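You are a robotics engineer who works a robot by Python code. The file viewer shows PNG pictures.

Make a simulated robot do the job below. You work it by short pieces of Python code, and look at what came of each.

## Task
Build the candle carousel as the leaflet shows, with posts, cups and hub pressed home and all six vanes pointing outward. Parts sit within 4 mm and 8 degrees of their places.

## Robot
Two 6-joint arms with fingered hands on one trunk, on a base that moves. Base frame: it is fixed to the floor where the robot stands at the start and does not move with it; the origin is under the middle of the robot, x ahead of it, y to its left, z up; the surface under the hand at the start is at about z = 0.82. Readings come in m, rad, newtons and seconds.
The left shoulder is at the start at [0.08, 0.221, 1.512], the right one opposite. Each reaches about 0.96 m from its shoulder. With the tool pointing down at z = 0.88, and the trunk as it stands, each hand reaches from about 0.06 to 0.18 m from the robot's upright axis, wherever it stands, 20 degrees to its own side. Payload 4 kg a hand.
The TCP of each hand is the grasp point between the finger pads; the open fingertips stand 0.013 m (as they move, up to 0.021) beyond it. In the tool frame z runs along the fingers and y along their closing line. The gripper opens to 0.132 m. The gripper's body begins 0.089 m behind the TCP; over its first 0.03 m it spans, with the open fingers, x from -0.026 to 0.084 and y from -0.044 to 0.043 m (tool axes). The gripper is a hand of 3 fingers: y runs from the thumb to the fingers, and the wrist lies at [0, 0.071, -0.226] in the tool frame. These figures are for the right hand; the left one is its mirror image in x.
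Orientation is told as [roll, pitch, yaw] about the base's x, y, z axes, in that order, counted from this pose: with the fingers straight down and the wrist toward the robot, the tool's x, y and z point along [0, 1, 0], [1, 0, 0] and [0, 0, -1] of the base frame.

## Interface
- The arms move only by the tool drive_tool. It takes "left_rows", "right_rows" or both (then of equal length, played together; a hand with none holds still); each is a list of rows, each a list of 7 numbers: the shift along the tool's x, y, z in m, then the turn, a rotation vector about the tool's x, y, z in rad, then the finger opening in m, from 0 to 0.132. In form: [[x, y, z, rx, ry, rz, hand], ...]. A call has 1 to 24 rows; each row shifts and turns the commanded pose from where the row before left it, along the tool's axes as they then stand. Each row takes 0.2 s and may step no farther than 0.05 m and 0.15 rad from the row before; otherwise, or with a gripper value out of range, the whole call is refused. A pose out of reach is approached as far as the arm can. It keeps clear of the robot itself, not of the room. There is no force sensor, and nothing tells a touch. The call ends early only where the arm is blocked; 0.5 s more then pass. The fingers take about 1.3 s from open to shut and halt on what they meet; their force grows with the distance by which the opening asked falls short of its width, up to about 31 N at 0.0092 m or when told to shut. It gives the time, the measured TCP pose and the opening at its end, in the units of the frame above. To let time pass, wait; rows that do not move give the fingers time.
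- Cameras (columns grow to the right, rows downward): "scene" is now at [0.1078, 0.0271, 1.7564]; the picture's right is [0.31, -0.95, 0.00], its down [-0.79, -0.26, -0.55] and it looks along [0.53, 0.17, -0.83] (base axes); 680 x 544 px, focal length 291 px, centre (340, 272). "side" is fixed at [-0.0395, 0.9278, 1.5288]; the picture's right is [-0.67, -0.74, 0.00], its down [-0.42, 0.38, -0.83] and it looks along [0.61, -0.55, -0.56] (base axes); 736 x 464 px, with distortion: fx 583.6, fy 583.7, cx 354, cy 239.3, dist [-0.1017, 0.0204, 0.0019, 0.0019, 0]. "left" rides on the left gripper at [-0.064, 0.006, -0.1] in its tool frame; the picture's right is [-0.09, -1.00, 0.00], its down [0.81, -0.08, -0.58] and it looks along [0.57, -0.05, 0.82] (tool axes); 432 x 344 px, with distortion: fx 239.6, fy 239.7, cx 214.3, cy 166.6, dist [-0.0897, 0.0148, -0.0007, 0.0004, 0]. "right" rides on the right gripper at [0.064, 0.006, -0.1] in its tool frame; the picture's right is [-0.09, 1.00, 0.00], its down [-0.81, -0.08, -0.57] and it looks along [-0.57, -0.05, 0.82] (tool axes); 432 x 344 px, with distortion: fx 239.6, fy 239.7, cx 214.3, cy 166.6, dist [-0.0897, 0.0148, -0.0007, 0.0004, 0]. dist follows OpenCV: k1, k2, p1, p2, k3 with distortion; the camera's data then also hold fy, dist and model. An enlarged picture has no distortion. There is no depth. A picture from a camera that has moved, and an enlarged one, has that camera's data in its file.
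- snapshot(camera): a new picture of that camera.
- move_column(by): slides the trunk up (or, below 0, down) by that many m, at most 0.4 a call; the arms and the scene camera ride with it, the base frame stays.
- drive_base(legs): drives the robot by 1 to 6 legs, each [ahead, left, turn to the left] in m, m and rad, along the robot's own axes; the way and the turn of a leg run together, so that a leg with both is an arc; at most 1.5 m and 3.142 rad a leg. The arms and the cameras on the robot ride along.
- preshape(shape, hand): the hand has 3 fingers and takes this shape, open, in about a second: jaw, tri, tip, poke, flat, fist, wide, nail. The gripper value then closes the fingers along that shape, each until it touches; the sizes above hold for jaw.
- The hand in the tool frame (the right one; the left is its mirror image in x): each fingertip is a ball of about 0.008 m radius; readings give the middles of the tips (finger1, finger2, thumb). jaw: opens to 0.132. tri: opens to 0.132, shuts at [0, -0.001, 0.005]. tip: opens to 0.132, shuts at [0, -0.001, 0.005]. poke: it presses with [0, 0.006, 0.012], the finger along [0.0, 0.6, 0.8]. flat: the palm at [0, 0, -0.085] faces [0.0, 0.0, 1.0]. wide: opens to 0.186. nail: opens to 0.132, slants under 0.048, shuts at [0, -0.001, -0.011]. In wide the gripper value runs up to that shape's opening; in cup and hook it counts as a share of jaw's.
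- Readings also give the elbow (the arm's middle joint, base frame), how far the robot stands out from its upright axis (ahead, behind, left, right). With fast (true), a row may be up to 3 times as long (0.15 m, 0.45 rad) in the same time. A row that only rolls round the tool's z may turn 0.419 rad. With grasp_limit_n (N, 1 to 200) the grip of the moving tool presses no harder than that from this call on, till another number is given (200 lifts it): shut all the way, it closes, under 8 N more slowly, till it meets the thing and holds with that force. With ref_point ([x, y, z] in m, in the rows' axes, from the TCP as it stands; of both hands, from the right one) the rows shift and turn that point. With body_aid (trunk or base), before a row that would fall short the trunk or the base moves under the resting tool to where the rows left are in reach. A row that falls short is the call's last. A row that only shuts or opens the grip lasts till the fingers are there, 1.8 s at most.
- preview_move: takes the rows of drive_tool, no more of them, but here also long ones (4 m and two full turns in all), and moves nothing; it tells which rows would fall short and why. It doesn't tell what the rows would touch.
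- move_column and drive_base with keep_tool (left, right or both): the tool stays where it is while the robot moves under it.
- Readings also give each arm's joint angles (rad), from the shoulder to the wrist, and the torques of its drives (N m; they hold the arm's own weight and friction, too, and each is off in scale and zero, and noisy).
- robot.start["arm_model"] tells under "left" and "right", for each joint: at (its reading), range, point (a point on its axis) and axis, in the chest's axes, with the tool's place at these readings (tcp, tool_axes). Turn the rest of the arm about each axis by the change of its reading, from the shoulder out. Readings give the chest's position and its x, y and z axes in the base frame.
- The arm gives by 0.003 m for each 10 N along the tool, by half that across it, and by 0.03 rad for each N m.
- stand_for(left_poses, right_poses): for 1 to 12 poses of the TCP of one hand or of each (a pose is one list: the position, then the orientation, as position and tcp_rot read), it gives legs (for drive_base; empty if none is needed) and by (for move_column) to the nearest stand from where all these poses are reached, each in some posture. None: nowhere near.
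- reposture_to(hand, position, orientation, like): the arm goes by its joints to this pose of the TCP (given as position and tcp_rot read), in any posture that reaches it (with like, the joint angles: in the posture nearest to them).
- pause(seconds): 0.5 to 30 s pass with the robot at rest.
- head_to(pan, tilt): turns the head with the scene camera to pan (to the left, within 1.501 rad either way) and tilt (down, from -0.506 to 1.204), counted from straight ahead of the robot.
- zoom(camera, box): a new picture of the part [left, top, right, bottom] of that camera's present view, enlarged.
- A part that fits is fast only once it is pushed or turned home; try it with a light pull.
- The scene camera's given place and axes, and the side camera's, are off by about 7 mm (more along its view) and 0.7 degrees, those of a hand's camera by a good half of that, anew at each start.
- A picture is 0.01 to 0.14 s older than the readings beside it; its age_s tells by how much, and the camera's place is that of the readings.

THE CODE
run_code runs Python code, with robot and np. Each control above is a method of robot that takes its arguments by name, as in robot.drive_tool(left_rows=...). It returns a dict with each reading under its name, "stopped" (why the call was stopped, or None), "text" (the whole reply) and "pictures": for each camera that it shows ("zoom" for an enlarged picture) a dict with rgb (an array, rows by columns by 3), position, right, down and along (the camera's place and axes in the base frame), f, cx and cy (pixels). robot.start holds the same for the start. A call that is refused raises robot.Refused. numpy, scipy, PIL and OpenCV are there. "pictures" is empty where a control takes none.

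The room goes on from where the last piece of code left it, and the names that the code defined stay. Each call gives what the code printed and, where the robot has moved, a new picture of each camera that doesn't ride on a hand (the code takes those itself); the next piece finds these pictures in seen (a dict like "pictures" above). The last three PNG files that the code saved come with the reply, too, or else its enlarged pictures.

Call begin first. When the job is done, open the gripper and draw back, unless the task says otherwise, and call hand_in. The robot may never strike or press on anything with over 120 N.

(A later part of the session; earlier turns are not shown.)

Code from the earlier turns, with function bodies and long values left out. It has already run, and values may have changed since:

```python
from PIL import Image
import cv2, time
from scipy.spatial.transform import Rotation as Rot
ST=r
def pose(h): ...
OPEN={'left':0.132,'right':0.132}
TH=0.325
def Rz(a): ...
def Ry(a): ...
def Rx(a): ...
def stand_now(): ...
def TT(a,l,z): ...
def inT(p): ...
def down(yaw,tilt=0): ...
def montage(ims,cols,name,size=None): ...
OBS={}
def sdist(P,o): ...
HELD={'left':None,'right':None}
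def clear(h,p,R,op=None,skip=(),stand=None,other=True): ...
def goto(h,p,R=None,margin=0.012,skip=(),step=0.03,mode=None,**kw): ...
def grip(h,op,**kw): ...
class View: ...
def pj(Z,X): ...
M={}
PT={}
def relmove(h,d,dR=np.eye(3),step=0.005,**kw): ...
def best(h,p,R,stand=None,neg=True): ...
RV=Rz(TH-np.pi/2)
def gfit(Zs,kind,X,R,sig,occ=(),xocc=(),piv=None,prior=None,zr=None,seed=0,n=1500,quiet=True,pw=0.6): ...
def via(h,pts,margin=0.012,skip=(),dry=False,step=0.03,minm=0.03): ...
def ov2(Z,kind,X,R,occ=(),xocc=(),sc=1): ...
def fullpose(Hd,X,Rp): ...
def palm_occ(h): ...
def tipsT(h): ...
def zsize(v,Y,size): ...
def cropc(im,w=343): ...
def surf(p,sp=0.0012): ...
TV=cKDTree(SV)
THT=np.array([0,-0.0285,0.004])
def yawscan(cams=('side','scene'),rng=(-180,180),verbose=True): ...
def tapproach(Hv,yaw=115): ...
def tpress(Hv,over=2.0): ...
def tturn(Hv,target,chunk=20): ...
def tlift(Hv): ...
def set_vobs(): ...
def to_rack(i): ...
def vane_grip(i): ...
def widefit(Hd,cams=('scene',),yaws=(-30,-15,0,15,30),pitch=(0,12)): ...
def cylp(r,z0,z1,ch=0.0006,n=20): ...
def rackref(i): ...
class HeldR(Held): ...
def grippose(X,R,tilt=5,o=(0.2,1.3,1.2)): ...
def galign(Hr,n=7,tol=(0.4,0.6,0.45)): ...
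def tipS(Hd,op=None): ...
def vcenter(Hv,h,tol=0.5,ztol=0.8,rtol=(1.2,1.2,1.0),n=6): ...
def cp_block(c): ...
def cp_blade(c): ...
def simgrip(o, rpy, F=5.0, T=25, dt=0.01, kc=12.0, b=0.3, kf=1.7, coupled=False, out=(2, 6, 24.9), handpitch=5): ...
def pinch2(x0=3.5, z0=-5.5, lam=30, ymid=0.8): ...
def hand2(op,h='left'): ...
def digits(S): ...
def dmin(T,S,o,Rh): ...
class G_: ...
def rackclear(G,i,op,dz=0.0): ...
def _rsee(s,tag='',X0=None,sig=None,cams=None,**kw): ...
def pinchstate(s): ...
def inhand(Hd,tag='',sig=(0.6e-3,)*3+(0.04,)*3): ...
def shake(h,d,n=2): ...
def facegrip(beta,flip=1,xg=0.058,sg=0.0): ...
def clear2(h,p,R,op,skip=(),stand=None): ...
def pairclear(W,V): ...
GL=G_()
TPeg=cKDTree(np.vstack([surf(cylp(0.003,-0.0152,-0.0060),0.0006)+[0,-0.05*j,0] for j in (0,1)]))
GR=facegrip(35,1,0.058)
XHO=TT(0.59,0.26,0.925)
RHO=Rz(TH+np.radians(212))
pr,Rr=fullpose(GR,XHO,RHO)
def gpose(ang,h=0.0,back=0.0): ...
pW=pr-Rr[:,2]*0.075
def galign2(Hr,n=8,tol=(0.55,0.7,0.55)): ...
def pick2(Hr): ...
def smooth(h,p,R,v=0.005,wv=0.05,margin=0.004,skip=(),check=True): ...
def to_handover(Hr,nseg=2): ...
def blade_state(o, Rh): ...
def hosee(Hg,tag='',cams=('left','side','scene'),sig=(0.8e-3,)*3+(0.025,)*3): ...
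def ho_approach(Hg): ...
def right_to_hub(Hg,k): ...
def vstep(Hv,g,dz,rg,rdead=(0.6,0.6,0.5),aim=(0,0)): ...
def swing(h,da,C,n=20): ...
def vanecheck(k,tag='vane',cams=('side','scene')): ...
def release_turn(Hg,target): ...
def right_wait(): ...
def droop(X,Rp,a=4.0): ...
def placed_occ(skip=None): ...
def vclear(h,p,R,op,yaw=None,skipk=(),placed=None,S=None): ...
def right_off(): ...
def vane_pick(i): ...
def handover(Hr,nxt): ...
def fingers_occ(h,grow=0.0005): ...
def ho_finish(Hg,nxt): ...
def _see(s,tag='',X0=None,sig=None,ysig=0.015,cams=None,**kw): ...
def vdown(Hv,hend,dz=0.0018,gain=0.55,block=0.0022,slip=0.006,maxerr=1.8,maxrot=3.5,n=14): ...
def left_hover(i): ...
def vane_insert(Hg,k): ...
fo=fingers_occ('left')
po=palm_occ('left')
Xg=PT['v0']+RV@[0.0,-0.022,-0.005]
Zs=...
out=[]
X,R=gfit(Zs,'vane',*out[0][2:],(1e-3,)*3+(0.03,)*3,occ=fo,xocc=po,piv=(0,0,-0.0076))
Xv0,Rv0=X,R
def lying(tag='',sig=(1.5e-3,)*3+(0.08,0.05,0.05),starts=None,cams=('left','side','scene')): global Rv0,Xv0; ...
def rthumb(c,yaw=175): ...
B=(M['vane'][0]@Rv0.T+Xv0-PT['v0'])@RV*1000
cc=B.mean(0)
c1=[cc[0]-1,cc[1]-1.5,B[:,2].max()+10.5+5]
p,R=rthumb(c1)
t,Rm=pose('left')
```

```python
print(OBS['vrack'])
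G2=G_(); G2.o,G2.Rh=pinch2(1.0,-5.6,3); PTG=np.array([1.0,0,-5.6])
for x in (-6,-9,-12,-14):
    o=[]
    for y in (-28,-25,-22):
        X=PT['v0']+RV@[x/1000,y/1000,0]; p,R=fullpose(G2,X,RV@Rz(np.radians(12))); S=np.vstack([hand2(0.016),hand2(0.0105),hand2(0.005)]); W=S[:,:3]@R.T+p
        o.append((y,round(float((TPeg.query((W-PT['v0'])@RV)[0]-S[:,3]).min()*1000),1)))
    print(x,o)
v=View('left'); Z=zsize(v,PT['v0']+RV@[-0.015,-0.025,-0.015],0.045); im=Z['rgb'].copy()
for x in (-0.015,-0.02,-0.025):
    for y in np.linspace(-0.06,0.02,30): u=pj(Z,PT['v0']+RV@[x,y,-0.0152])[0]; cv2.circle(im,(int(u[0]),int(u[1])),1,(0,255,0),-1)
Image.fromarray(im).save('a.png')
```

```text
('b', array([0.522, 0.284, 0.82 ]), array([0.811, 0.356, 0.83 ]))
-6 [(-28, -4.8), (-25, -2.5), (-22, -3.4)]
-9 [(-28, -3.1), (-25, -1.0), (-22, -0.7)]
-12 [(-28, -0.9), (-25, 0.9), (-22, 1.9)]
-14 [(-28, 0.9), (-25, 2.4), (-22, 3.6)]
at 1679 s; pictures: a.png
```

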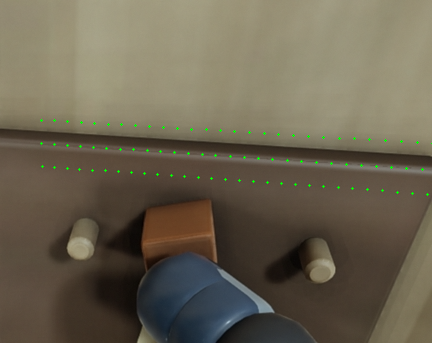

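```python
relmove('left',[0,0,-0.0015],step=0.001)
for i in range(4):
    e=np.array([-14.5,-22.5])-(RV.T@(Xv0-PT['v0'])*1000)[:2]; n_=np.linalg.norm(e)
    if n_<1.2: break
    d=RV@np.r_[e*min(1,6/n_),0]/1000; relmove('left',d,step=0.001); Xv0=Xv0+d*0.8; lying('drag',sig=(2e-3,2e-3,0.8e-3,0.05,0.04,0.06))
    if gfit.score<0.5: break
relmove('left',[0,0,0.006],step=0.0015); relmove('left',[0,0,0.02],step=0.005); lying('free',starts=[np.eye(3),Rx(np.radians(-8))]); montage(lying.p,4,'a.png')
```

```text
drag    top [ -4.  -27.5   1.8] rpy [-6.8 -1.8 14.5] sc 0.66 | thumb centre [ -6.1 -24.9  11.3]
drag    top [ -4.2 -24.8   0.5] rpy [-14.8  -0.1  14.9] sc 0.67 | thumb centre [-10.2 -21.6   9.2]
drag    top [ -7.5 -26.1   0.7] rpy [-14.6 -10.7  15.6] sc 0.66 | thumb centre [-19.3 -22.8   8.9]
drag    top [ -6.7 -24.6   1.8] rpy [-12.3  -3.5  19.6] sc 0.33 | thumb centre [-23.2 -18.2   7.2]
free    top [  2.1 -18.4   2.1] rpy [-30.4  14.4  13.4] sc 0.68 | thumb centre [-25.  -18.9  34.8]
at 1689 s; pictures: scene, side, a.png
```

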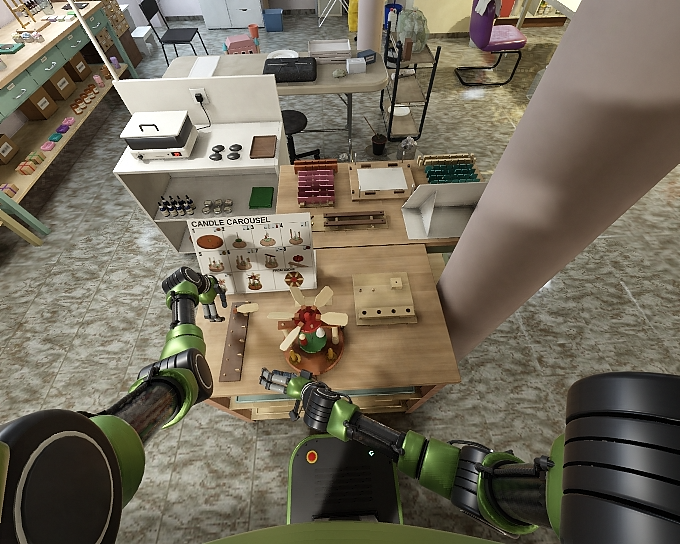

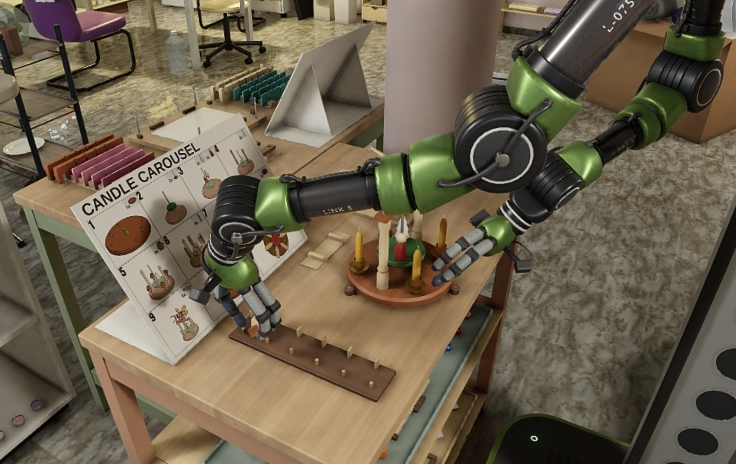

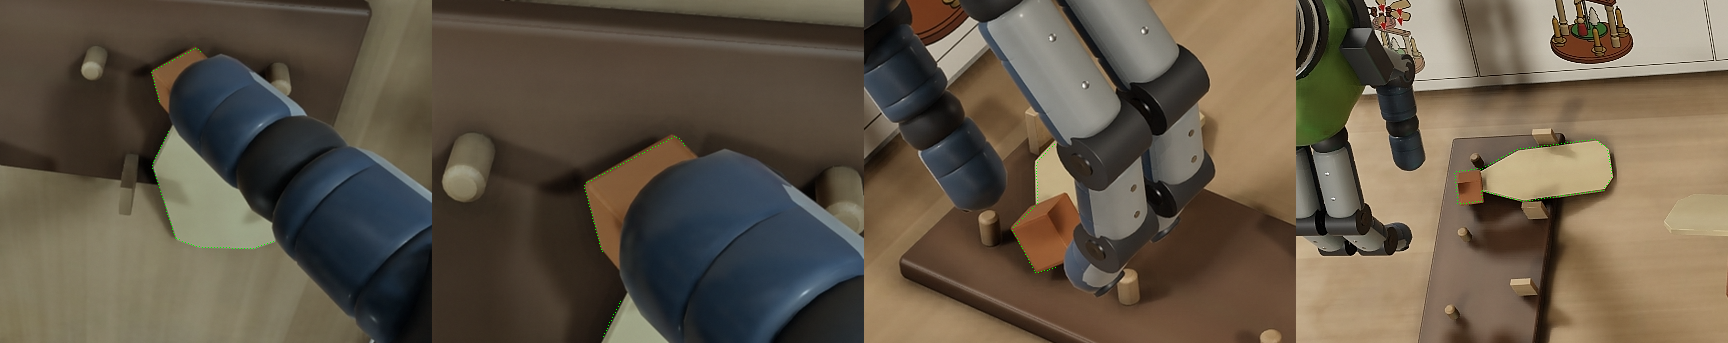

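```python
def rk(P): return (np.array(P)-PT['v0'])@RV*1000
def thumbc(): t,Rm=pose('left'); return rk(t+Rm@THT)
B=rk(M['vane'][0]@Rv0.T+Xv0); SB=rk(surf(M['vane'][1],0.002)@Rv0.T+Xv0); top=B[B[:,0]>B[:,0].mean()]; top=top[top[:,2].argmax()]; ax=RV.T@Rv0[:,0]; ax[2]=0; ax/=np.linalg.norm(ax)
near=lambda c: SB[np.hypot(*(SB[:,:2]-c[:2]).T)<8][:,2].max()
cc_=top+ax*9; cs=top+ax*14; zt=near(cc_)+10.5+1.2; print('corner',top.round(1),'blade under thumb',near(cc_).round(1),'thumb z',zt.round(1))
p,R=rthumb([cs[0],cs[1],zt+12]); via('left',[(p+[0,0,0.012],R),(p,R)],margin=0.006,step=0.01)
for g in (0.6,0.8,0.7):
    e=np.r_[cs[:2],zt]-thumbc(); relmove('left',RV@(e*g)/1000,step=0.002); print(thumbc().round(1))
lying('hook'); montage(lying.p,4,'a.png')
```

```text
corner [ 10.4 -22.3   3.7] blade under thumb -3.2 thumb z 8.5
   leg [0.7454 0.3156 0.8862] (0.0384, 'vrack') 0.372 0.02
   leg [0.7454 0.3156 0.8742] (0.0264, 'vrack') 0.372 0.03
[ 25.  -19.   14.3]
[ 23.4 -18.5   8.6]
[ 23.3 -18.3   8.8]
hook    top [  3.  -16.9   1. ] rpy [-33.9  13.8  13. ] sc 0.64 | thumb centre [ 22.1 -17.7   9. ]
at 1693 s; pictures: scene, side, a.png
```

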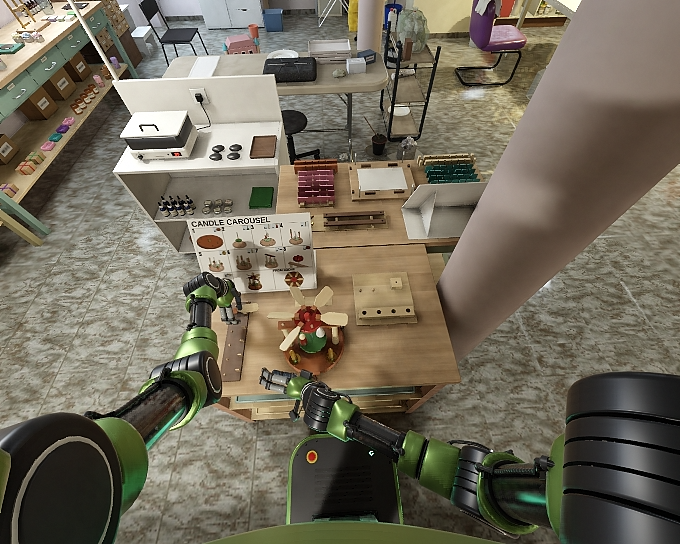

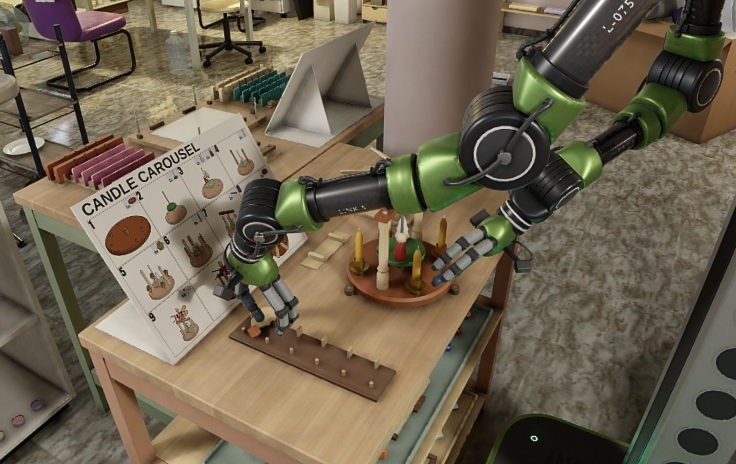

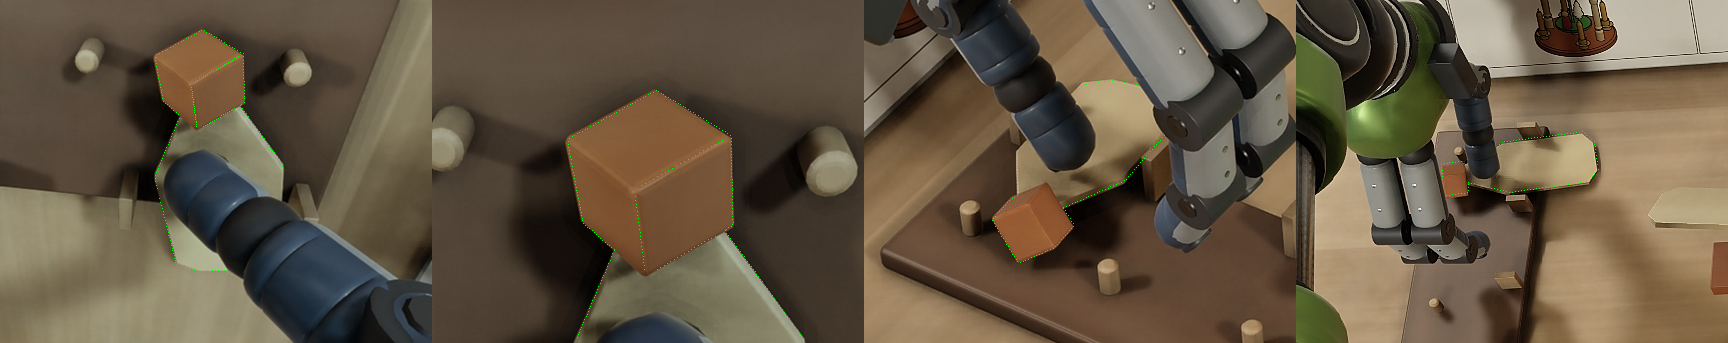

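```python
for i in range(7):
    c=thumbc(); B=rk(M['vane'][0]@Rv0.T+Xv0); top=B[B[:,0]>B[:,0].mean()]; top=top[top[:,2].argmax()]; cx=B.mean(0)[0]
    if cx<-19: break
    d=np.array([-4.0,(top[1]+0.5-c[1])*0.5,(8.0-c[2])*0.6]); relmove('left',RV@d/1000,step=0.001)
    if c[0]-top[0]<10: Xv0=Xv0+RV@[-0.003,0,0]
    lying('pull',sig=(2e-3,1.5e-3,1e-3,0.06,0.05,0.05)); rpy=Rot.from_matrix(RV.T@Rv0).as_euler('xyz',degrees=True)
    if gfit.score<0.5 or rpy[1]<4 or abs(rpy[2]-10)>14 or abs(rpy[0]+32)>14: print('stop'); break
montage(lying.p,4,'a.png')
```

```text
pull    top [  2.2 -18.7   2.2] rpy [-32.5  14.   13.8] sc 0.64 | thumb centre [ 19.  -22.3   8.9]
pull    top [ -0.1 -17.6   1.3] rpy [-31.8  13.6  12.1] sc 0.64 | thumb centre [ 14.8 -19.9   8.6]
pull    top [ -4.4 -17.8   2.3] rpy [-33.7  13.6   9.2] sc 0.65 | thumb centre [ 10.5 -19.4   8.4]
pull    top [ -8.9 -17.    1.6] rpy [-34.6  12.6   7.8] sc 0.65 | thumb centre [  5.7 -20.2   7.2]
pull    top [-12.6 -17.    1.6] rpy [-33.9  12.    7.7] sc 0.63 | thumb centre [  3.4 -19.    7.9]
pull    top [-16.6 -19.    2.4] rpy [-34.   10.9   7.2] sc 0.64 | thumb centre [ -0.9 -21.7   8.4]
pull    top [-20.  -18.6   1.9] rpy [-34.5  10.3   6.8] sc 0.63 | thumb centre [ -3.9 -19.9   7.9]
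at 1702 s; pictures: scene, side, a.png
```

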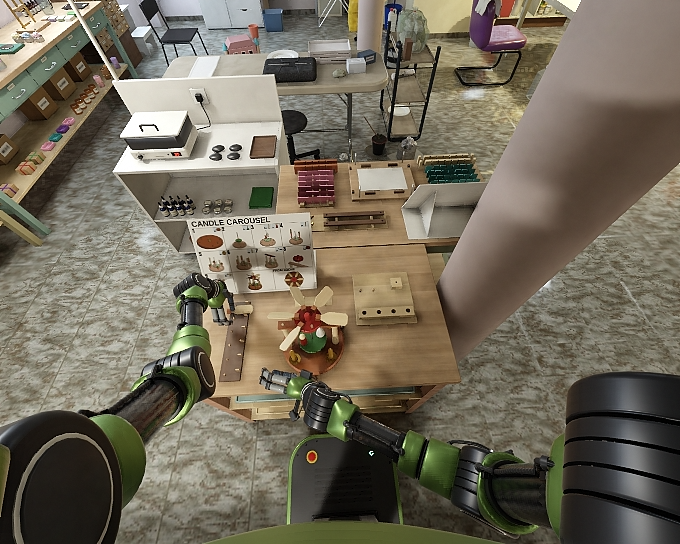

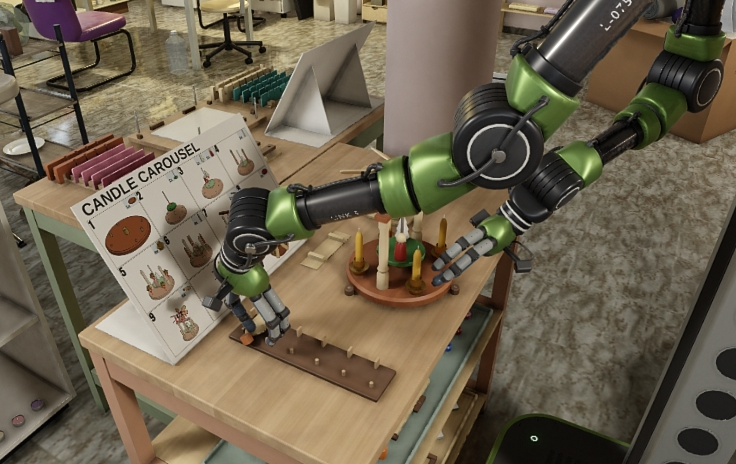

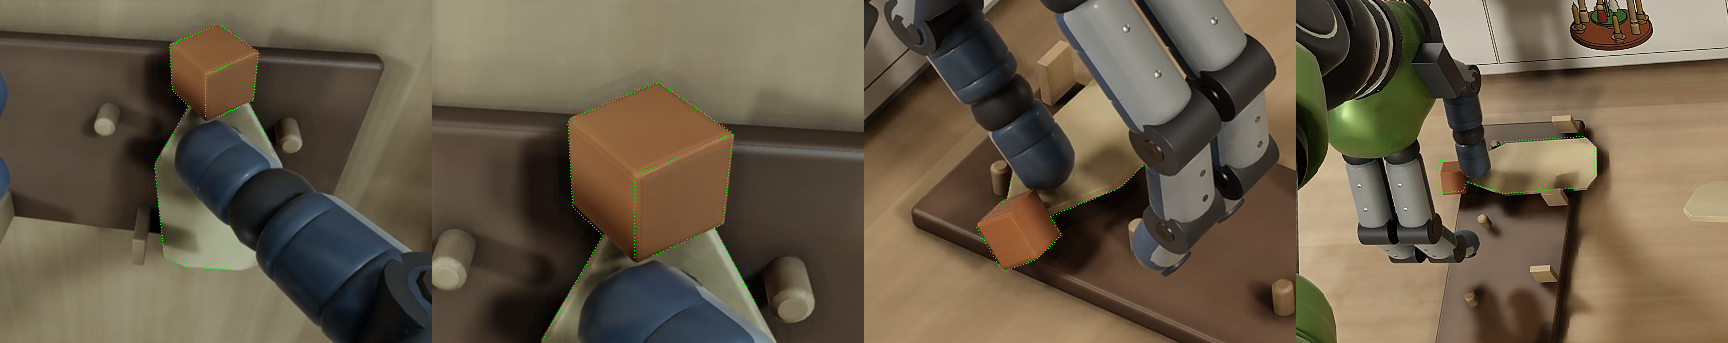

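```python
relmove('left',RV@np.array([0.003,0,0.001]),step=0.001); relmove('left',[0,0,0.025],step=0.005); lying('free')
def nails(op):
    y=op/2+0.0085; a=np.linspace(0,6.283,16,endpoint=False); r=np.c_[0.006*np.cos(a),0.006*np.sin(a),0*a+0.013]
    return np.c_[np.vstack([r+[0.012,y+0.003,0],r+[-0.012,y+0.003,0],r+[0,-y-0.003,0]]),np.zeros(48)]
def Gfor(x0,z0,lam,droll):
    G=G_(); G.o,G.Rh=pinch2(x0,z0,lam); Rpre=Rx(np.radians(droll)); c_=np.array([x0,0,z0])/1000; G.o=G.o+G.Rh@(c_-Rpre.T@c_); G.Rh=G.Rh@Rpre.T; return G
for x0,z0 in ((-1,-7.0),(-2,-7.0),(-1,-6)):
  for lam in (0,-10):
    for dr in (0,10,16,22):
        G=Gfor(x0,z0,lam,dr); p,R=fullpose(G,Xv0,Rv0); So=np.vstack([hand2(0.02),nails(0.02)]); S=np.vstack([So,hand2(0.0105),nails(0.0105)]); W=S[:,:3]@R.T+p; Wo=So[:,:3]@R.T+p
        fi=digits(hand2(0.005))[1]
        print(x0,z0,lam,dr,'reach %.2f'%best('left',p,R)[0],'plate %.1f'%((sdist(W@Rz(TH),OBS['vrack'])-S[:,3]).min()*1000),'table %.1f'%((W[:,2]-S[:,3]).min()*1000-820),'peg %.1f'%((TPeg.query((W-PT['v0'])@RV)[0]-S[:,3]).min()*1000),'vane %.1f'%((TV.query((Wo-Xv0)@Rv0)[0]-So[:,3]).min()*1000),'inner',dmin(TV,fi,G.o,G.Rh),clear('left',p,R,0.02,skip=('vrack','table'))[0])
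```

```text
free    top [-18.9 -18.8   1.8] rpy [-32.8  10.3   6.9] sc 0.64 | thumb centre [ -1.7 -21.6  33. ]
-1 -7.0 0 0 reach -9.00 plate -6.7 table -2.7 peg 7.7 vane 3.5 inner 6.5 (0.0158, 'leaf1')
-1 -7.0 0 10 reach -9.00 plate -4.9 table 0.8 peg 7.2 vane 3.2 inner 6.5 (0.0229, 'leaf1')
-1 -7.0 0 16 reach -9.00 plate -3.4 table 3.2 peg 7.4 vane 2.8 inner 6.5 (0.0283, 'leaf2')
-1 -7.0 0 22 reach -9.00 plate -3.6 table 5.7 peg 7.9 vane 2.2 inner 6.5 (0.0335, 'leaf2')
-1 -7.0 -10 0 reach -9.00 plate -6.0 table -2.2 peg 9.7 vane 3.5 inner 6.1 (0.0168, 'leaf1')
-1 -7.0 -10 10 reach -9.00 plate -4.8 table 1.4 peg 9.3 vane 3.2 inner 6.1 (0.0248, 'leaf1')
-1 -7.0 -10 16 reach -9.00 plate -4.3 table 3.9 peg 9.1 vane 2.7 inner 6.1 (0.0299, 'leaf2')
-1 -7.0 -10 22 reach -9.00 plate -3.1 table 6.5 peg 8.9 vane 2.1 inner 6.1 (0.0354, 'leaf2')
-2 -7.0 0 0 reach -9.00 plate -6.1 table -2.5 peg 8.6 vane 3.5 inner 7.5 (0.016, 'leaf1')
-2 -7.0 0 10 reach -9.00 plate -4.1 table 1.0 peg 8.1 vane 3.2 inner 7.5 (0.0231, 'leaf1')
-2 -7.0 0 16 reach -9.00 plate -2.8 table 3.4 peg 8.2 vane 2.8 inner 7.5 (0.0285, 'leaf2')
-2 -7.0 0 22 reach -9.00 plate -2.6 table 5.9 peg 8.7 vane 2.2 inner 7.5 (0.0337, 'leaf2')
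-2 -7.0 -10 0 reach -9.00 plate -5.0 table -2.0 peg 10.6 vane 3.5 inner 7.1 (0.017, 'leaf1')
-2 -7.0 -10 10 reach -9.00 plate -4.0 table 1.6 peg 10.2 vane 3.2 inner 7.1 (0.025, 'leaf1')
-2 -7.0 -10 16 reach -9.00 plate -4.0 table 4.1 peg 10.1 vane 2.7 inner 7.1 (0.0301, 'leaf2')
-2 -7.0 -10 22 reach -9.00 plate -2.5 table 6.7 peg 9.9 vane 2.1 inner 7.1 (0.0356, 'leaf2')
-1 -6 0 0 reach -9.00 plate -6.2 table -1.9 peg 7.8 vane 3.5 inner 6.5 (0.0156, 'leaf1')
-1 -6 0 10 reach -9.00 plate -4.3 table 1.6 peg 7.5 vane 3.2 inner 6.5 (0.0229, 'leaf1')
-1 -6 0 16 reach -9.00 plate -3.5 table 4.0 peg 7.8 vane 2.8 inner 6.5 (0.0282, 'leaf2')
-1 -6 0 22 reach -9.00 plate -3.0 table 6.5 peg 8.2 vane 2.2 inner 6.5 (0.0334, 'leaf2')
-1 -6 -10 0 reach -9.00 plate -5.9 table -1.4 peg 9.8 vane 3.5 inner 6.1 (0.0167, 'leaf1')
-1 -6 -10 10 reach -9.00 plate -4.7 table 2.3 peg 9.5 vane 3.2 inner 6.1 (0.0249, 'leaf1')
-1 -6 -10 16 reach -9.00 plate -4.1 table 4.7 peg 9.1 vane 2.7 inner 6.1 (0.0298, 'leaf2')
-1 -6 -10 22 reach -9.00 plate -2.3 table 7.4 peg 9.0 vane 2.1 inner 6.1 (0.0354, 'leaf2')
at 1705 s; pictures: scene, side, 9280_zoom.png, 9282_zoom.png, 9284_zoom.png
```

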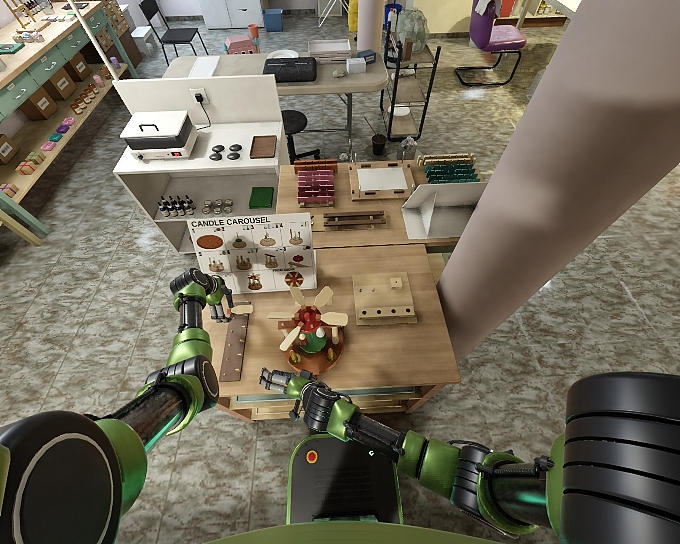

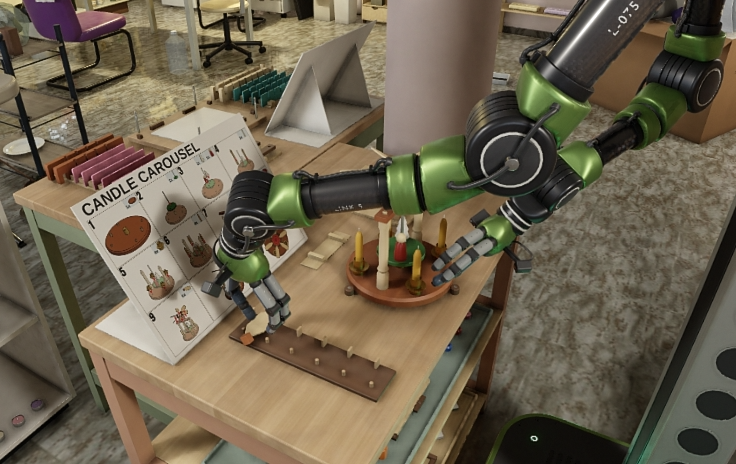

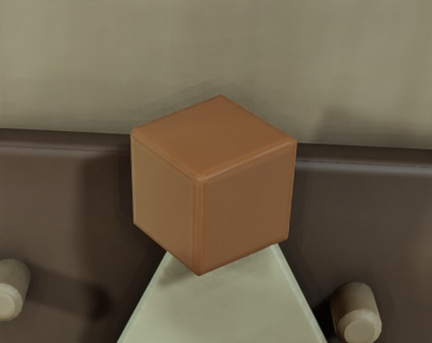

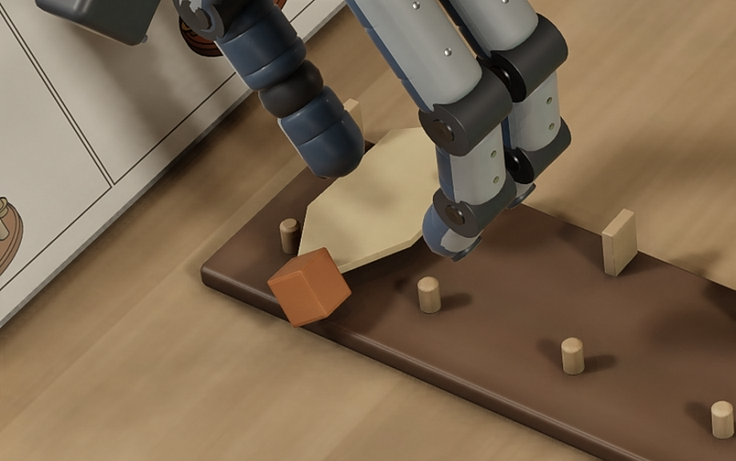

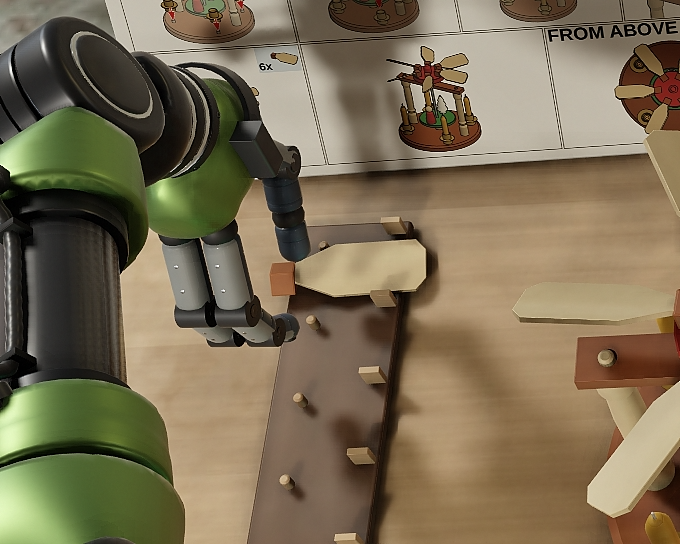

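```python
st0=stand_now()
def Gworld(x0,zc,hroll,lam=0):
    # hand pose: pinch axis through block point (x0,0,-7.6)+zc (world up), rolled hroll in the world, yaw as the vane
    yaw=Rot.from_matrix(RV.T@Rv0).as_euler('xyz')[2]; Rn=RV@Rz(yaw)@Rx(np.radians(hroll)); G=G_(); G.o,G.Rh=pinch2(0,0,lam); return fullpose(G,Xv0+Rv0@[x0/1000,0,-0.0076]+[0,0,zc/1000],Rn)
for x0,zc,hr in [(-1,0,0),(-1,-1.5,0),(-1,0,-5),(-2,0,-8),(-2,1,-10),(-2,1.5,-14),(-3,0,-14),(-3,1,-20)]:
    for lam in (0,-12):
        p,R=Gworld(x0,zc,hr,lam); So=np.vstack([hand2(0.024),nails(0.024)]); S=np.vstack([So,hand2(0.0105),nails(0.0105),nails(0.016)]); W=S[:,:3]@R.T+p; Wo=So[:,:3]@R.T+p
        print(x0,zc,hr,lam,'reach',[round(float(best('left',p,R,st0[:3]+(st0[3]+d,))[0]),2) for d in (0,-0.05,-0.09)],'plate %.1f'%((sdist(W@Rz(TH),OBS['vrack'])-S[:,3]).min()*1000),'peg %.1f'%((TPeg.query((W-PT['v0'])@RV)[0]-S[:,3]).min()*1000),'vane %.1f'%((TV.query((Wo-Xv0)@Rv0)[0]-So[:,3]).min()*1000))
for d in (0,-0.05,-0.09):
    st=st0[:3]+(st0[3]+d,); print(d,'handover L %.2f R %.2f wait %.2f'%(best('left',*fullpose(GL,XHO,RHO),st)[0],best('right',pr,Rr,st)[0],best('right',pW,Rr,st)[0]),clear2('left',*fullpose(GL,XHO,RHO),0.01,stand=st)[0][0],clear2('right',pr,Rr,0.02,stand=st)[0][0],round(pairclear(clear2('left',*fullpose(GL,XHO,RHO),0.01,stand=st)[1],clear2('right',pr,Rr,0.02,stand=st)[1]),3))
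```

```text
-1 0 0 0 reach [0.58, 0.8, 0.72] plate 1.1 peg 8.5 vane 2.7
-1 0 0 -12 reach [-9.0, 0.76, 0.83] plate 1.9 peg 8.6 vane 2.6
-1 -1.5 0 0 reach [0.57, 0.81, 0.72] plate -0.4 peg 8.3 vane 2.6
-1 -1.5 0 -12 reach [-9.0, 0.75, 0.83] plate 0.5 peg 8.5 vane 2.5
-1 0 -5 0 reach [0.37, 0.75, 0.67] plate -1.4 peg 8.1 vane 3.1
-1 0 -5 -12 reach [-9.0, 0.64, 0.77] plate -0.3 peg 8.4 vane 3.0
-2 0 -8 0 reach [-9.0, 0.73, 0.65] plate -2.5 peg 8.8 vane 3.4
-2 0 -8 -12 reach [-9.0, 0.53, 0.74] plate -1.1 peg 9.3 vane 3.2
-2 1 -10 0 reach [-9.0, 0.69, 0.63] plate -2.5 peg 8.8 vane 4.0
-2 1 -10 -12 reach [-9.0, 0.45, 0.72] plate -1.1 peg 9.2 vane 3.9
-2 1.5 -14 0 reach [-9.0, 0.53, 0.61] plate -3.7 peg 8.6 vane 4.1
-2 1.5 -14 -12 reach [-9.0, -9.0, 0.64] plate -2.5 peg 9.1 vane 4.0
-3 0 -14 0 reach [-9.0, 0.51, 0.62] plate -4.2 peg 9.5 vane 4.0
-3 0 -14 -12 reach [-9.0, -9.0, 0.63] plate -3.1 peg 10.1 vane 3.8
-3 1 -20 0 reach [-9.0, -9.0, 0.57] plate -5.0 peg 9.4 vane 4.9
-3 1 -20 -12 reach [-9.0, -9.0, 0.22] plate -4.6 peg 10.3 vane 4.7
0 handover L 0.34 R 0.22 wait 0.77 (0.0444, 'vp') (0.034, 'vp') 0.035
-0.05 handover L 0.22 R 0.32 wait 0.79 (0.0444, 'vp') (0.034, 'vp') 0.035
-0.09 handover L 0.13 R 0.37 wait 0.73 (0.0444, 'vp') (0.034, 'vp') 0.035
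at 1705 s; pictures: none, as the robot has not moved
```

```python
import inspect
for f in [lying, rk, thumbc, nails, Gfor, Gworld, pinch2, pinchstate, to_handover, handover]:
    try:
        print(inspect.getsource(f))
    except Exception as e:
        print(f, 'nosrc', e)
```

```text
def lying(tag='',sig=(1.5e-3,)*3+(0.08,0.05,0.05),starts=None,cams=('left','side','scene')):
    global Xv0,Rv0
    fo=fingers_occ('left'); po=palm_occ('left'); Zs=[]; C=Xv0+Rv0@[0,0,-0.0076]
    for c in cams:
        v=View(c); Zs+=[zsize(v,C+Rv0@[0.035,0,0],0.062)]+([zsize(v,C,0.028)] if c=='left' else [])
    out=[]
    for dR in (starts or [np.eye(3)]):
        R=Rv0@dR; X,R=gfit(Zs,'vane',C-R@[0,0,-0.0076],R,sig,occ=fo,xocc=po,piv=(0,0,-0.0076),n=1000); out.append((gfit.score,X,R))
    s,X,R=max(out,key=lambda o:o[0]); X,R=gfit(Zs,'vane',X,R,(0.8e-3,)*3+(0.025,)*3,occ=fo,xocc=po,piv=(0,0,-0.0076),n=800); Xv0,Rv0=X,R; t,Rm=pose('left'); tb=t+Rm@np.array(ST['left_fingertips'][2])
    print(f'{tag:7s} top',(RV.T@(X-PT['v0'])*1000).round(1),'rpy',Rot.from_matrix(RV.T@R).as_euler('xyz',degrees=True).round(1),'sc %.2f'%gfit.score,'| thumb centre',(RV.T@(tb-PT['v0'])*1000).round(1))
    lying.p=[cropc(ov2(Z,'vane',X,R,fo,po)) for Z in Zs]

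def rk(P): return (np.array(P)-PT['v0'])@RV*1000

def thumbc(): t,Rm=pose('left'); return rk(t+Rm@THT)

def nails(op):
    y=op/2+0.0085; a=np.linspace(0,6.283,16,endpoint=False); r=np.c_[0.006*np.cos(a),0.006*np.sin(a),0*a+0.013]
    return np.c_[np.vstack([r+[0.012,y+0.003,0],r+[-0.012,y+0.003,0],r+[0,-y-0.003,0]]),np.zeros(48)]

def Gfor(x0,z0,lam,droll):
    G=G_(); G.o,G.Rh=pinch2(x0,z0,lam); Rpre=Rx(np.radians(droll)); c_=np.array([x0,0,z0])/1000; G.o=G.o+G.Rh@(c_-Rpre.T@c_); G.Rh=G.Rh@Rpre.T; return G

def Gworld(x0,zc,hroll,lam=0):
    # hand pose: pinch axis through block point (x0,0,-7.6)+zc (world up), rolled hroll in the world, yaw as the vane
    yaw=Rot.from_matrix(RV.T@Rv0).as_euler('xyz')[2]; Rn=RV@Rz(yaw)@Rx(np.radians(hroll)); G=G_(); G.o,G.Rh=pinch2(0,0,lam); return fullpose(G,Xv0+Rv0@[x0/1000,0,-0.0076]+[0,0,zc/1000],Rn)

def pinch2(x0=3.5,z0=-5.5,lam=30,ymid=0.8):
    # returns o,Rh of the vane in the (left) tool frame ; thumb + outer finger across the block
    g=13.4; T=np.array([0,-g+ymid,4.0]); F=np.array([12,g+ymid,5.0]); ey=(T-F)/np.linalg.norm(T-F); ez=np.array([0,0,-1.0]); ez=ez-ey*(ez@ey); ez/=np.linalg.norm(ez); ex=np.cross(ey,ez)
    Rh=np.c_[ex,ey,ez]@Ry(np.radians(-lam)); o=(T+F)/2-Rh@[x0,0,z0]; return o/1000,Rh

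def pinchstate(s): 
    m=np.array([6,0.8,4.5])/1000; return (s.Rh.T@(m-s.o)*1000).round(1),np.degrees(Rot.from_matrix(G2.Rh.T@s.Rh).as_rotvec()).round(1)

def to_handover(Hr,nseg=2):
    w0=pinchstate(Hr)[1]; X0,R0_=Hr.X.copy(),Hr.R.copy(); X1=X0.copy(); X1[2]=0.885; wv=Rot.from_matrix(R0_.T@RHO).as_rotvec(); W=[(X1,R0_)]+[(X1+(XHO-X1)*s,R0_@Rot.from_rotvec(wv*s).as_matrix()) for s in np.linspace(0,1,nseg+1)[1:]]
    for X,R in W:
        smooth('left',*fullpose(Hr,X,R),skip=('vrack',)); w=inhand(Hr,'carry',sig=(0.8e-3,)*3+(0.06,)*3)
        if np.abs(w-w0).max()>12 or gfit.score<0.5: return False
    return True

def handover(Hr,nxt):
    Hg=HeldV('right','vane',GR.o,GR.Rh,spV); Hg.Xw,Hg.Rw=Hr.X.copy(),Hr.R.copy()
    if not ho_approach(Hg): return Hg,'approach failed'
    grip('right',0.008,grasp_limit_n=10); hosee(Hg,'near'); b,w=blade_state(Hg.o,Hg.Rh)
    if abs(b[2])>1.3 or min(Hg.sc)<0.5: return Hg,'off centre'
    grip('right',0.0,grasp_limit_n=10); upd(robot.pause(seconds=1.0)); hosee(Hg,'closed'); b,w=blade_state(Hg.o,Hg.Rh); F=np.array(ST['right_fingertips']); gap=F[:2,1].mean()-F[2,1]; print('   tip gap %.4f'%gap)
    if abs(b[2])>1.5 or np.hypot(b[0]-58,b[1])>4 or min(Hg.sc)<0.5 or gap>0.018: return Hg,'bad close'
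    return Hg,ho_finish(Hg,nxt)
at 1705 s; pictures: none, as the robot has not moved
```

```python
lying('now')
montage(lying.p, 'm.png') if 'montage' in globals() else None
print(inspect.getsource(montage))
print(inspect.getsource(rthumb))
```

```text
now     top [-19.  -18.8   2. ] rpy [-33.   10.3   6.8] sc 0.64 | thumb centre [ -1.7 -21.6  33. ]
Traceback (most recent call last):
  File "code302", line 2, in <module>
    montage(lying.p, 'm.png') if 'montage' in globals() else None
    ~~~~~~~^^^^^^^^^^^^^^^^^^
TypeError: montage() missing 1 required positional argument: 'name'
at 1705 s; pictures: 9288_zoom.png, 9290_zoom.png, 9292_zoom.png
```

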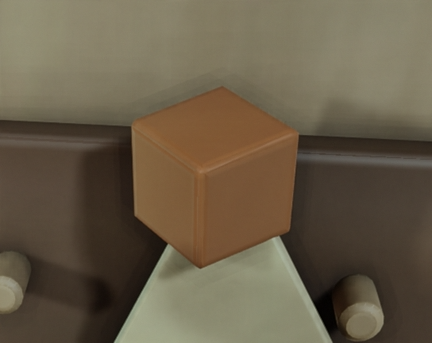

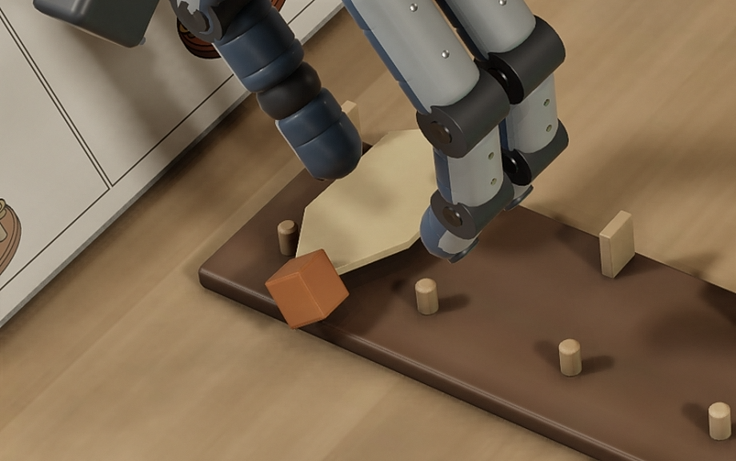

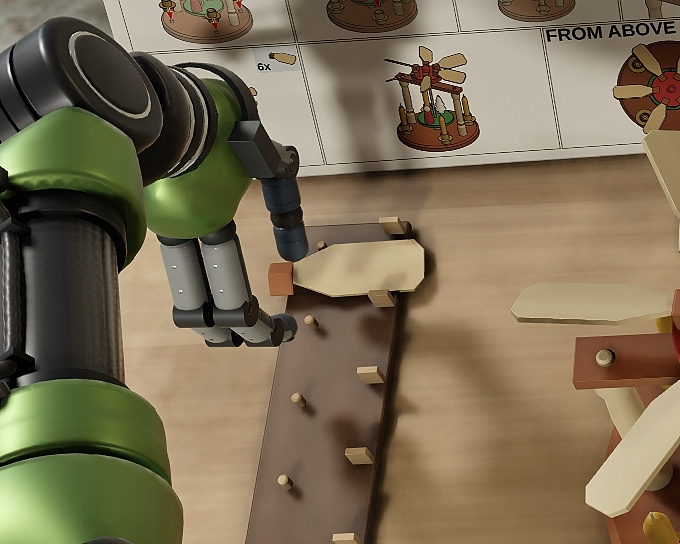

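```python
x,y,hd,s0=stand_now(); print(x,y,hd,s0)
for ds in (0,-0.05,-0.08):
    for lam in (0,-7,-12):
        p,R=Gworld(-0.5,0,0,lam); print(ds,lam,np.round(best('left',p,R,(x,y,hd,s0+ds))[0],2), inT(p))
print(OPEN, HELD, [k for k in OBS if k.startswith('v')])
```

```text
0.1676 0.0271 0.333 1.5733
0 0 0.59 [0.7712 0.3621 0.8451]
0 -7 0.41 [0.7712 0.3626 0.8444]
0 -12 -9 [0.7711 0.3629 0.8439]
-0.05 0 0.81 [0.7712 0.3621 0.8451]
-0.05 -7 0.84 [0.7712 0.3626 0.8444]
-0.05 -12 0.76 [0.7711 0.3629 0.8439]
-0.08 0 0.74 [0.7712 0.3621 0.8451]
-0.08 -7 0.81 [0.7712 0.3626 0.8444]
-0.08 -12 0.85 [0.7711 0.3629 0.8439]
{'left': 0.04, 'right': 0.03} {'left': None, 'right': None} ['vrack', 'vp']
at 1705 s; pictures: none, as the robot has not moved
```

```python
def rclear(p,R,op):
    S=hand2(op,'left'); W=S[:,:3]@R.T+p; Q=(W-PT['v0'])@RV*1000; r=S[:,3]*1000
    # plate: x>-19, y<25, top -15.2
    dx=np.maximum(-19-Q[:,0],0); dz=np.maximum(Q[:,2]+15.2,0); dpl=np.hypot(dx,dz)-r
    dpg=min((np.hypot(np.maximum(np.hypot(Q[:,0],Q[:,1]+50*j)-3,0),np.maximum(Q[:,2]+4,0))-r).min() for j in range(3))
    dv=(TV.query((W-Xv0)@Rv0)[0]*1000-r)
    return round(dpl.min(),1),round(dpg,1),round(dv.min(),1),round((Q[:,2]-r).min()+24.9,1)
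for lam in (10,5,0,-7):
  for x0 in (-1,0,1):
    p,R=Gworld(x0,0,0,lam); 
    y=lambda op:[rk(p+R@(np.array(c)/1000)).round(1) for c in ([12,op/2+8.5,5],[-12,op/2+8.5,5],[0,-op/2-8.5,4])]
    print(lam,x0,[rclear(p,R,op) for op in (0.028,0.024,0.018,0.011)], y(24) if x0==0 else '')
print(rk(Xv0+Rv0@[0,0,-0.0076]))
```

```text
10 -1 [(np.float64(1.5), np.float64(7.0), np.float64(4.6), np.float64(11.2)), (np.float64(1.7), np.float64(7.2), np.float64(2.8), np.float64(11.4)), (np.float64(2.1), np.float64(7.7), np.float64(0.1), np.float64(11.7)), (np.float64(2.7), np.float64(7.7), np.float64(-2.9), np.float64(12.0))] 
10 0 [(np.float64(1.3), np.float64(6.0), np.float64(4.6), np.float64(11.0)), (np.float64(1.5), np.float64(6.2), np.float64(2.8), np.float64(11.2)), (np.float64(1.8), np.float64(6.8), np.float64(0.1), np.float64(11.5)), (np.float64(2.3), np.float64(6.9), np.float64(-2.9), np.float64(11.9))] [array([-19.7, -43.6,  -3.7]), array([-42.3, -36.4,  -0.2]), array([-19.1,  -0.9,  -5.1])]
10 1 [(np.float64(1.1), np.float64(5.1), np.float64(4.6), np.float64(10.8)), (np.float64(1.3), np.float64(5.2), np.float64(2.8), np.float64(11.0)), (np.float64(1.6), np.float64(5.8), np.float64(0.2), np.float64(11.3)), (np.float64(2.0), np.float64(6.1), np.float64(-2.9), np.float64(11.7))] 
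5 -1 [(np.float64(1.8), np.float64(7.3), np.float64(4.5), np.float64(11.5)), (np.float64(2.0), np.float64(7.5), np.float64(2.7), np.float64(11.6)), (np.float64(2.3), np.float64(8.2), np.float64(0.1), np.float64(11.8)), (np.float64(2.8), np.float64(8.8), np.float64(-2.9), np.float64(12.1))] 
5 0 [(np.float64(1.6), np.float64(6.4), np.float64(4.5), np.float64(11.3)), (np.float64(1.8), np.float64(6.6), np.float64(2.7), np.float64(11.5)), (np.float64(2.0), np.float64(7.2), np.float64(0.1), np.float64(11.7)), (np.float64(2.4), np.float64(8.0), np.float64(-2.9), np.float64(11.9))] [array([-19.7, -43.6,  -3.9]), array([-42.6, -36.5,  -2.3]), array([-19. ,  -0.9,  -4.8])]
5 1 [(np.float64(1.5), np.float64(5.5), np.float64(4.5), np.float64(11.2)), (np.float64(1.6), np.float64(5.6), np.float64(2.8), np.float64(11.3)), (np.float64(1.8), np.float64(6.2), np.float64(0.1), np.float64(11.5)), (np.float64(2.1), np.float64(7.1), np.float64(-2.9), np.float64(11.7))] 
0 -1 [(np.float64(2.2), np.float64(7.8), np.float64(4.5), np.float64(11.9)), (np.float64(2.3), np.float64(8.0), np.float64(2.7), np.float64(11.9)), (np.float64(2.5), np.float64(8.6), np.float64(0.1), np.float64(12.0)), (np.float64(2.8), np.float64(9.8), np.float64(-2.9), np.float64(12.1))] 
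0 0 [(np.float64(2.0), np.float64(6.8), np.float64(4.5), np.float64(11.7)), (np.float64(2.1), np.float64(7.0), np.float64(2.7), np.float64(11.8)), (np.float64(2.2), np.float64(7.6), np.float64(0.1), np.float64(11.8)), (np.float64(2.4), np.float64(8.8), np.float64(-2.9), np.float64(12.0))] [array([-19.7, -43.6,  -4.1]), array([-42.7, -36.5,  -4.4]), array([-19. ,  -0.9,  -4.5])]
0 1 [(np.float64(1.8), np.float64(5.9), np.float64(4.5), np.float64(11.5)), (np.float64(1.9), np.float64(6.0), np.float64(2.7), np.float64(11.6)), (np.float64(2.0), np.float64(6.6), np.float64(0.1), np.float64(11.7)), (np.float64(2.1), np.float64(7.8), np.float64(-2.9), np.float64(11.8))] 
-7 -1 [(np.float64(2.7), np.float64(7.8), np.float64(4.4), np.float64(9.5)), (np.float64(2.7), np.float64(8.4), np.float64(2.7), np.float64(9.6)), (np.float64(2.7), np.float64(9.2), np.float64(0.0), np.float64(9.6)), (np.float64(2.9), np.float64(10.3), np.float64(-2.9), np.float64(9.7))] 
-7 0 [(np.float64(2.5), np.float64(6.8), np.float64(4.4), np.float64(9.3)), (np.float64(2.4), np.float64(7.4), np.float64(2.7), np.float64(9.4)), (np.float64(2.4), np.float64(8.2), np.float64(0.0), np.float64(9.4)), (np.float64(2.5), np.float64(9.3), np.float64(-2.9), np.float64(9.5))] [array([-19.7, -43.6,  -4.4]), array([-42.5, -36.4,  -7.4]), array([-19. ,  -0.9,  -4.2])]
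-7 1 [(np.float64(2.3), np.float64(5.8), np.float64(4.4), np.float64(9.2)), (np.float64(2.3), np.float64(6.4), np.float64(2.7), np.float64(9.2)), (np.float64(2.2), np.float64(7.2), np.float64(0.0), np.float64(9.3)), (np.float64(2.2), np.float64(8.3), np.float64(-2.9), np.float64(9.3))] 
[-19.604  -23.0132  -4.3041]
at 1705 s; pictures: none, as the robot has not moved
```

```python
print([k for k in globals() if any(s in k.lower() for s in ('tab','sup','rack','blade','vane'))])
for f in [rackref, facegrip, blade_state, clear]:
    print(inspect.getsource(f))
P=np.vstack([np.array(m) for m in M['vane']]) if not isinstance(M['vane'][0],tuple) else None
for m in M['vane']: print(np.round(np.array(m)*1000,1).tolist() if len(m)<20 else (np.array(m).min(0)*1000,np.array(m).max(0)*1000))
print(GR.o,GR.Rh.round(2)); print(RV.round(3), inT(XHO), RHO.round(2))
```

```text
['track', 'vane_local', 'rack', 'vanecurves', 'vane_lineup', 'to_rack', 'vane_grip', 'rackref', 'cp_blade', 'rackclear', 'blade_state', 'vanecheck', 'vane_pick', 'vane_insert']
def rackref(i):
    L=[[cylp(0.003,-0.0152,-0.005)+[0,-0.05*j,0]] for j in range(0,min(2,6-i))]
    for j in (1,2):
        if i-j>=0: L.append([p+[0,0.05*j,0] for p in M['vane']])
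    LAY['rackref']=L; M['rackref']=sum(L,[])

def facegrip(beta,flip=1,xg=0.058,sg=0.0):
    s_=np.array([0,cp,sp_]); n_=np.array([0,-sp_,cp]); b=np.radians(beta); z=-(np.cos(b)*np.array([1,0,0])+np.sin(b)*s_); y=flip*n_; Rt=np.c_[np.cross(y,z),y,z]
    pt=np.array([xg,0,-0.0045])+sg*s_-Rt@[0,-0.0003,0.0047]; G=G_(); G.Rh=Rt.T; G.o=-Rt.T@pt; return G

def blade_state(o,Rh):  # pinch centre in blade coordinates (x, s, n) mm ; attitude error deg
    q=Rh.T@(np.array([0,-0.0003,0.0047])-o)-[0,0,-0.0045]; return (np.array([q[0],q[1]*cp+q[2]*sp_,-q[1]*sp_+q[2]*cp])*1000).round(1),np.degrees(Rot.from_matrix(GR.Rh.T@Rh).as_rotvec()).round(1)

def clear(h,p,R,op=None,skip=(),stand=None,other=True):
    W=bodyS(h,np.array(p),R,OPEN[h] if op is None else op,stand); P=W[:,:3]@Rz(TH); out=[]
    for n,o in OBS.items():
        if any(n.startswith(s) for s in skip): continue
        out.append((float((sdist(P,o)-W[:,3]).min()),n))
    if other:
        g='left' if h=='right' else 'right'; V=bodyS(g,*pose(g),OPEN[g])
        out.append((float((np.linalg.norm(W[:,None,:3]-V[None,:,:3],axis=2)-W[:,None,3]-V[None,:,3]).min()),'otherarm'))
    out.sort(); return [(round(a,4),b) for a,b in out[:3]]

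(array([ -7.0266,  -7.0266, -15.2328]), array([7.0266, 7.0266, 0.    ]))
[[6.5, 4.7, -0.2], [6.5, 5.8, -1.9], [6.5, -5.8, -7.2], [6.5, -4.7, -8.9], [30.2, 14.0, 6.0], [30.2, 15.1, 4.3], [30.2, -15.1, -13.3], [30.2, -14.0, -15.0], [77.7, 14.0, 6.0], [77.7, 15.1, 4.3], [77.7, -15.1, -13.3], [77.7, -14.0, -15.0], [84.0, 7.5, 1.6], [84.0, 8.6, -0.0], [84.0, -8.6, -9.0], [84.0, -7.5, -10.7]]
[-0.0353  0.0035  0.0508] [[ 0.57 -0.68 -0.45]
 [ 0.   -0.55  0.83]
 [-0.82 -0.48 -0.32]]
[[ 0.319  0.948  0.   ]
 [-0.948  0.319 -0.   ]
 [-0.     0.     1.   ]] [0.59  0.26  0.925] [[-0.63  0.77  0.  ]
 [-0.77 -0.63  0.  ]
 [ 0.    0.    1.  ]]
at 1705 s; pictures: none, as the robot has not moved
```

```python
C=PT['v0']+RV@[0.055,-0.035,-0.008]
Zs=[zsize(View(c),C,0.07) for c in ('side','scene','left')]
print([type(Z) for Z in Zs], Zs[0].keys())
```

```text
[<class 'dict'>, <class 'dict'>, <class 'dict'>] dict_keys(['position', 'right', 'down', 'along', 'f', 'cx', 'cy', 'age_s', 'rgb'])
at 1705 s; pictures: 9294_zoom.png, 9296_zoom.png, 9298_zoom.png
```

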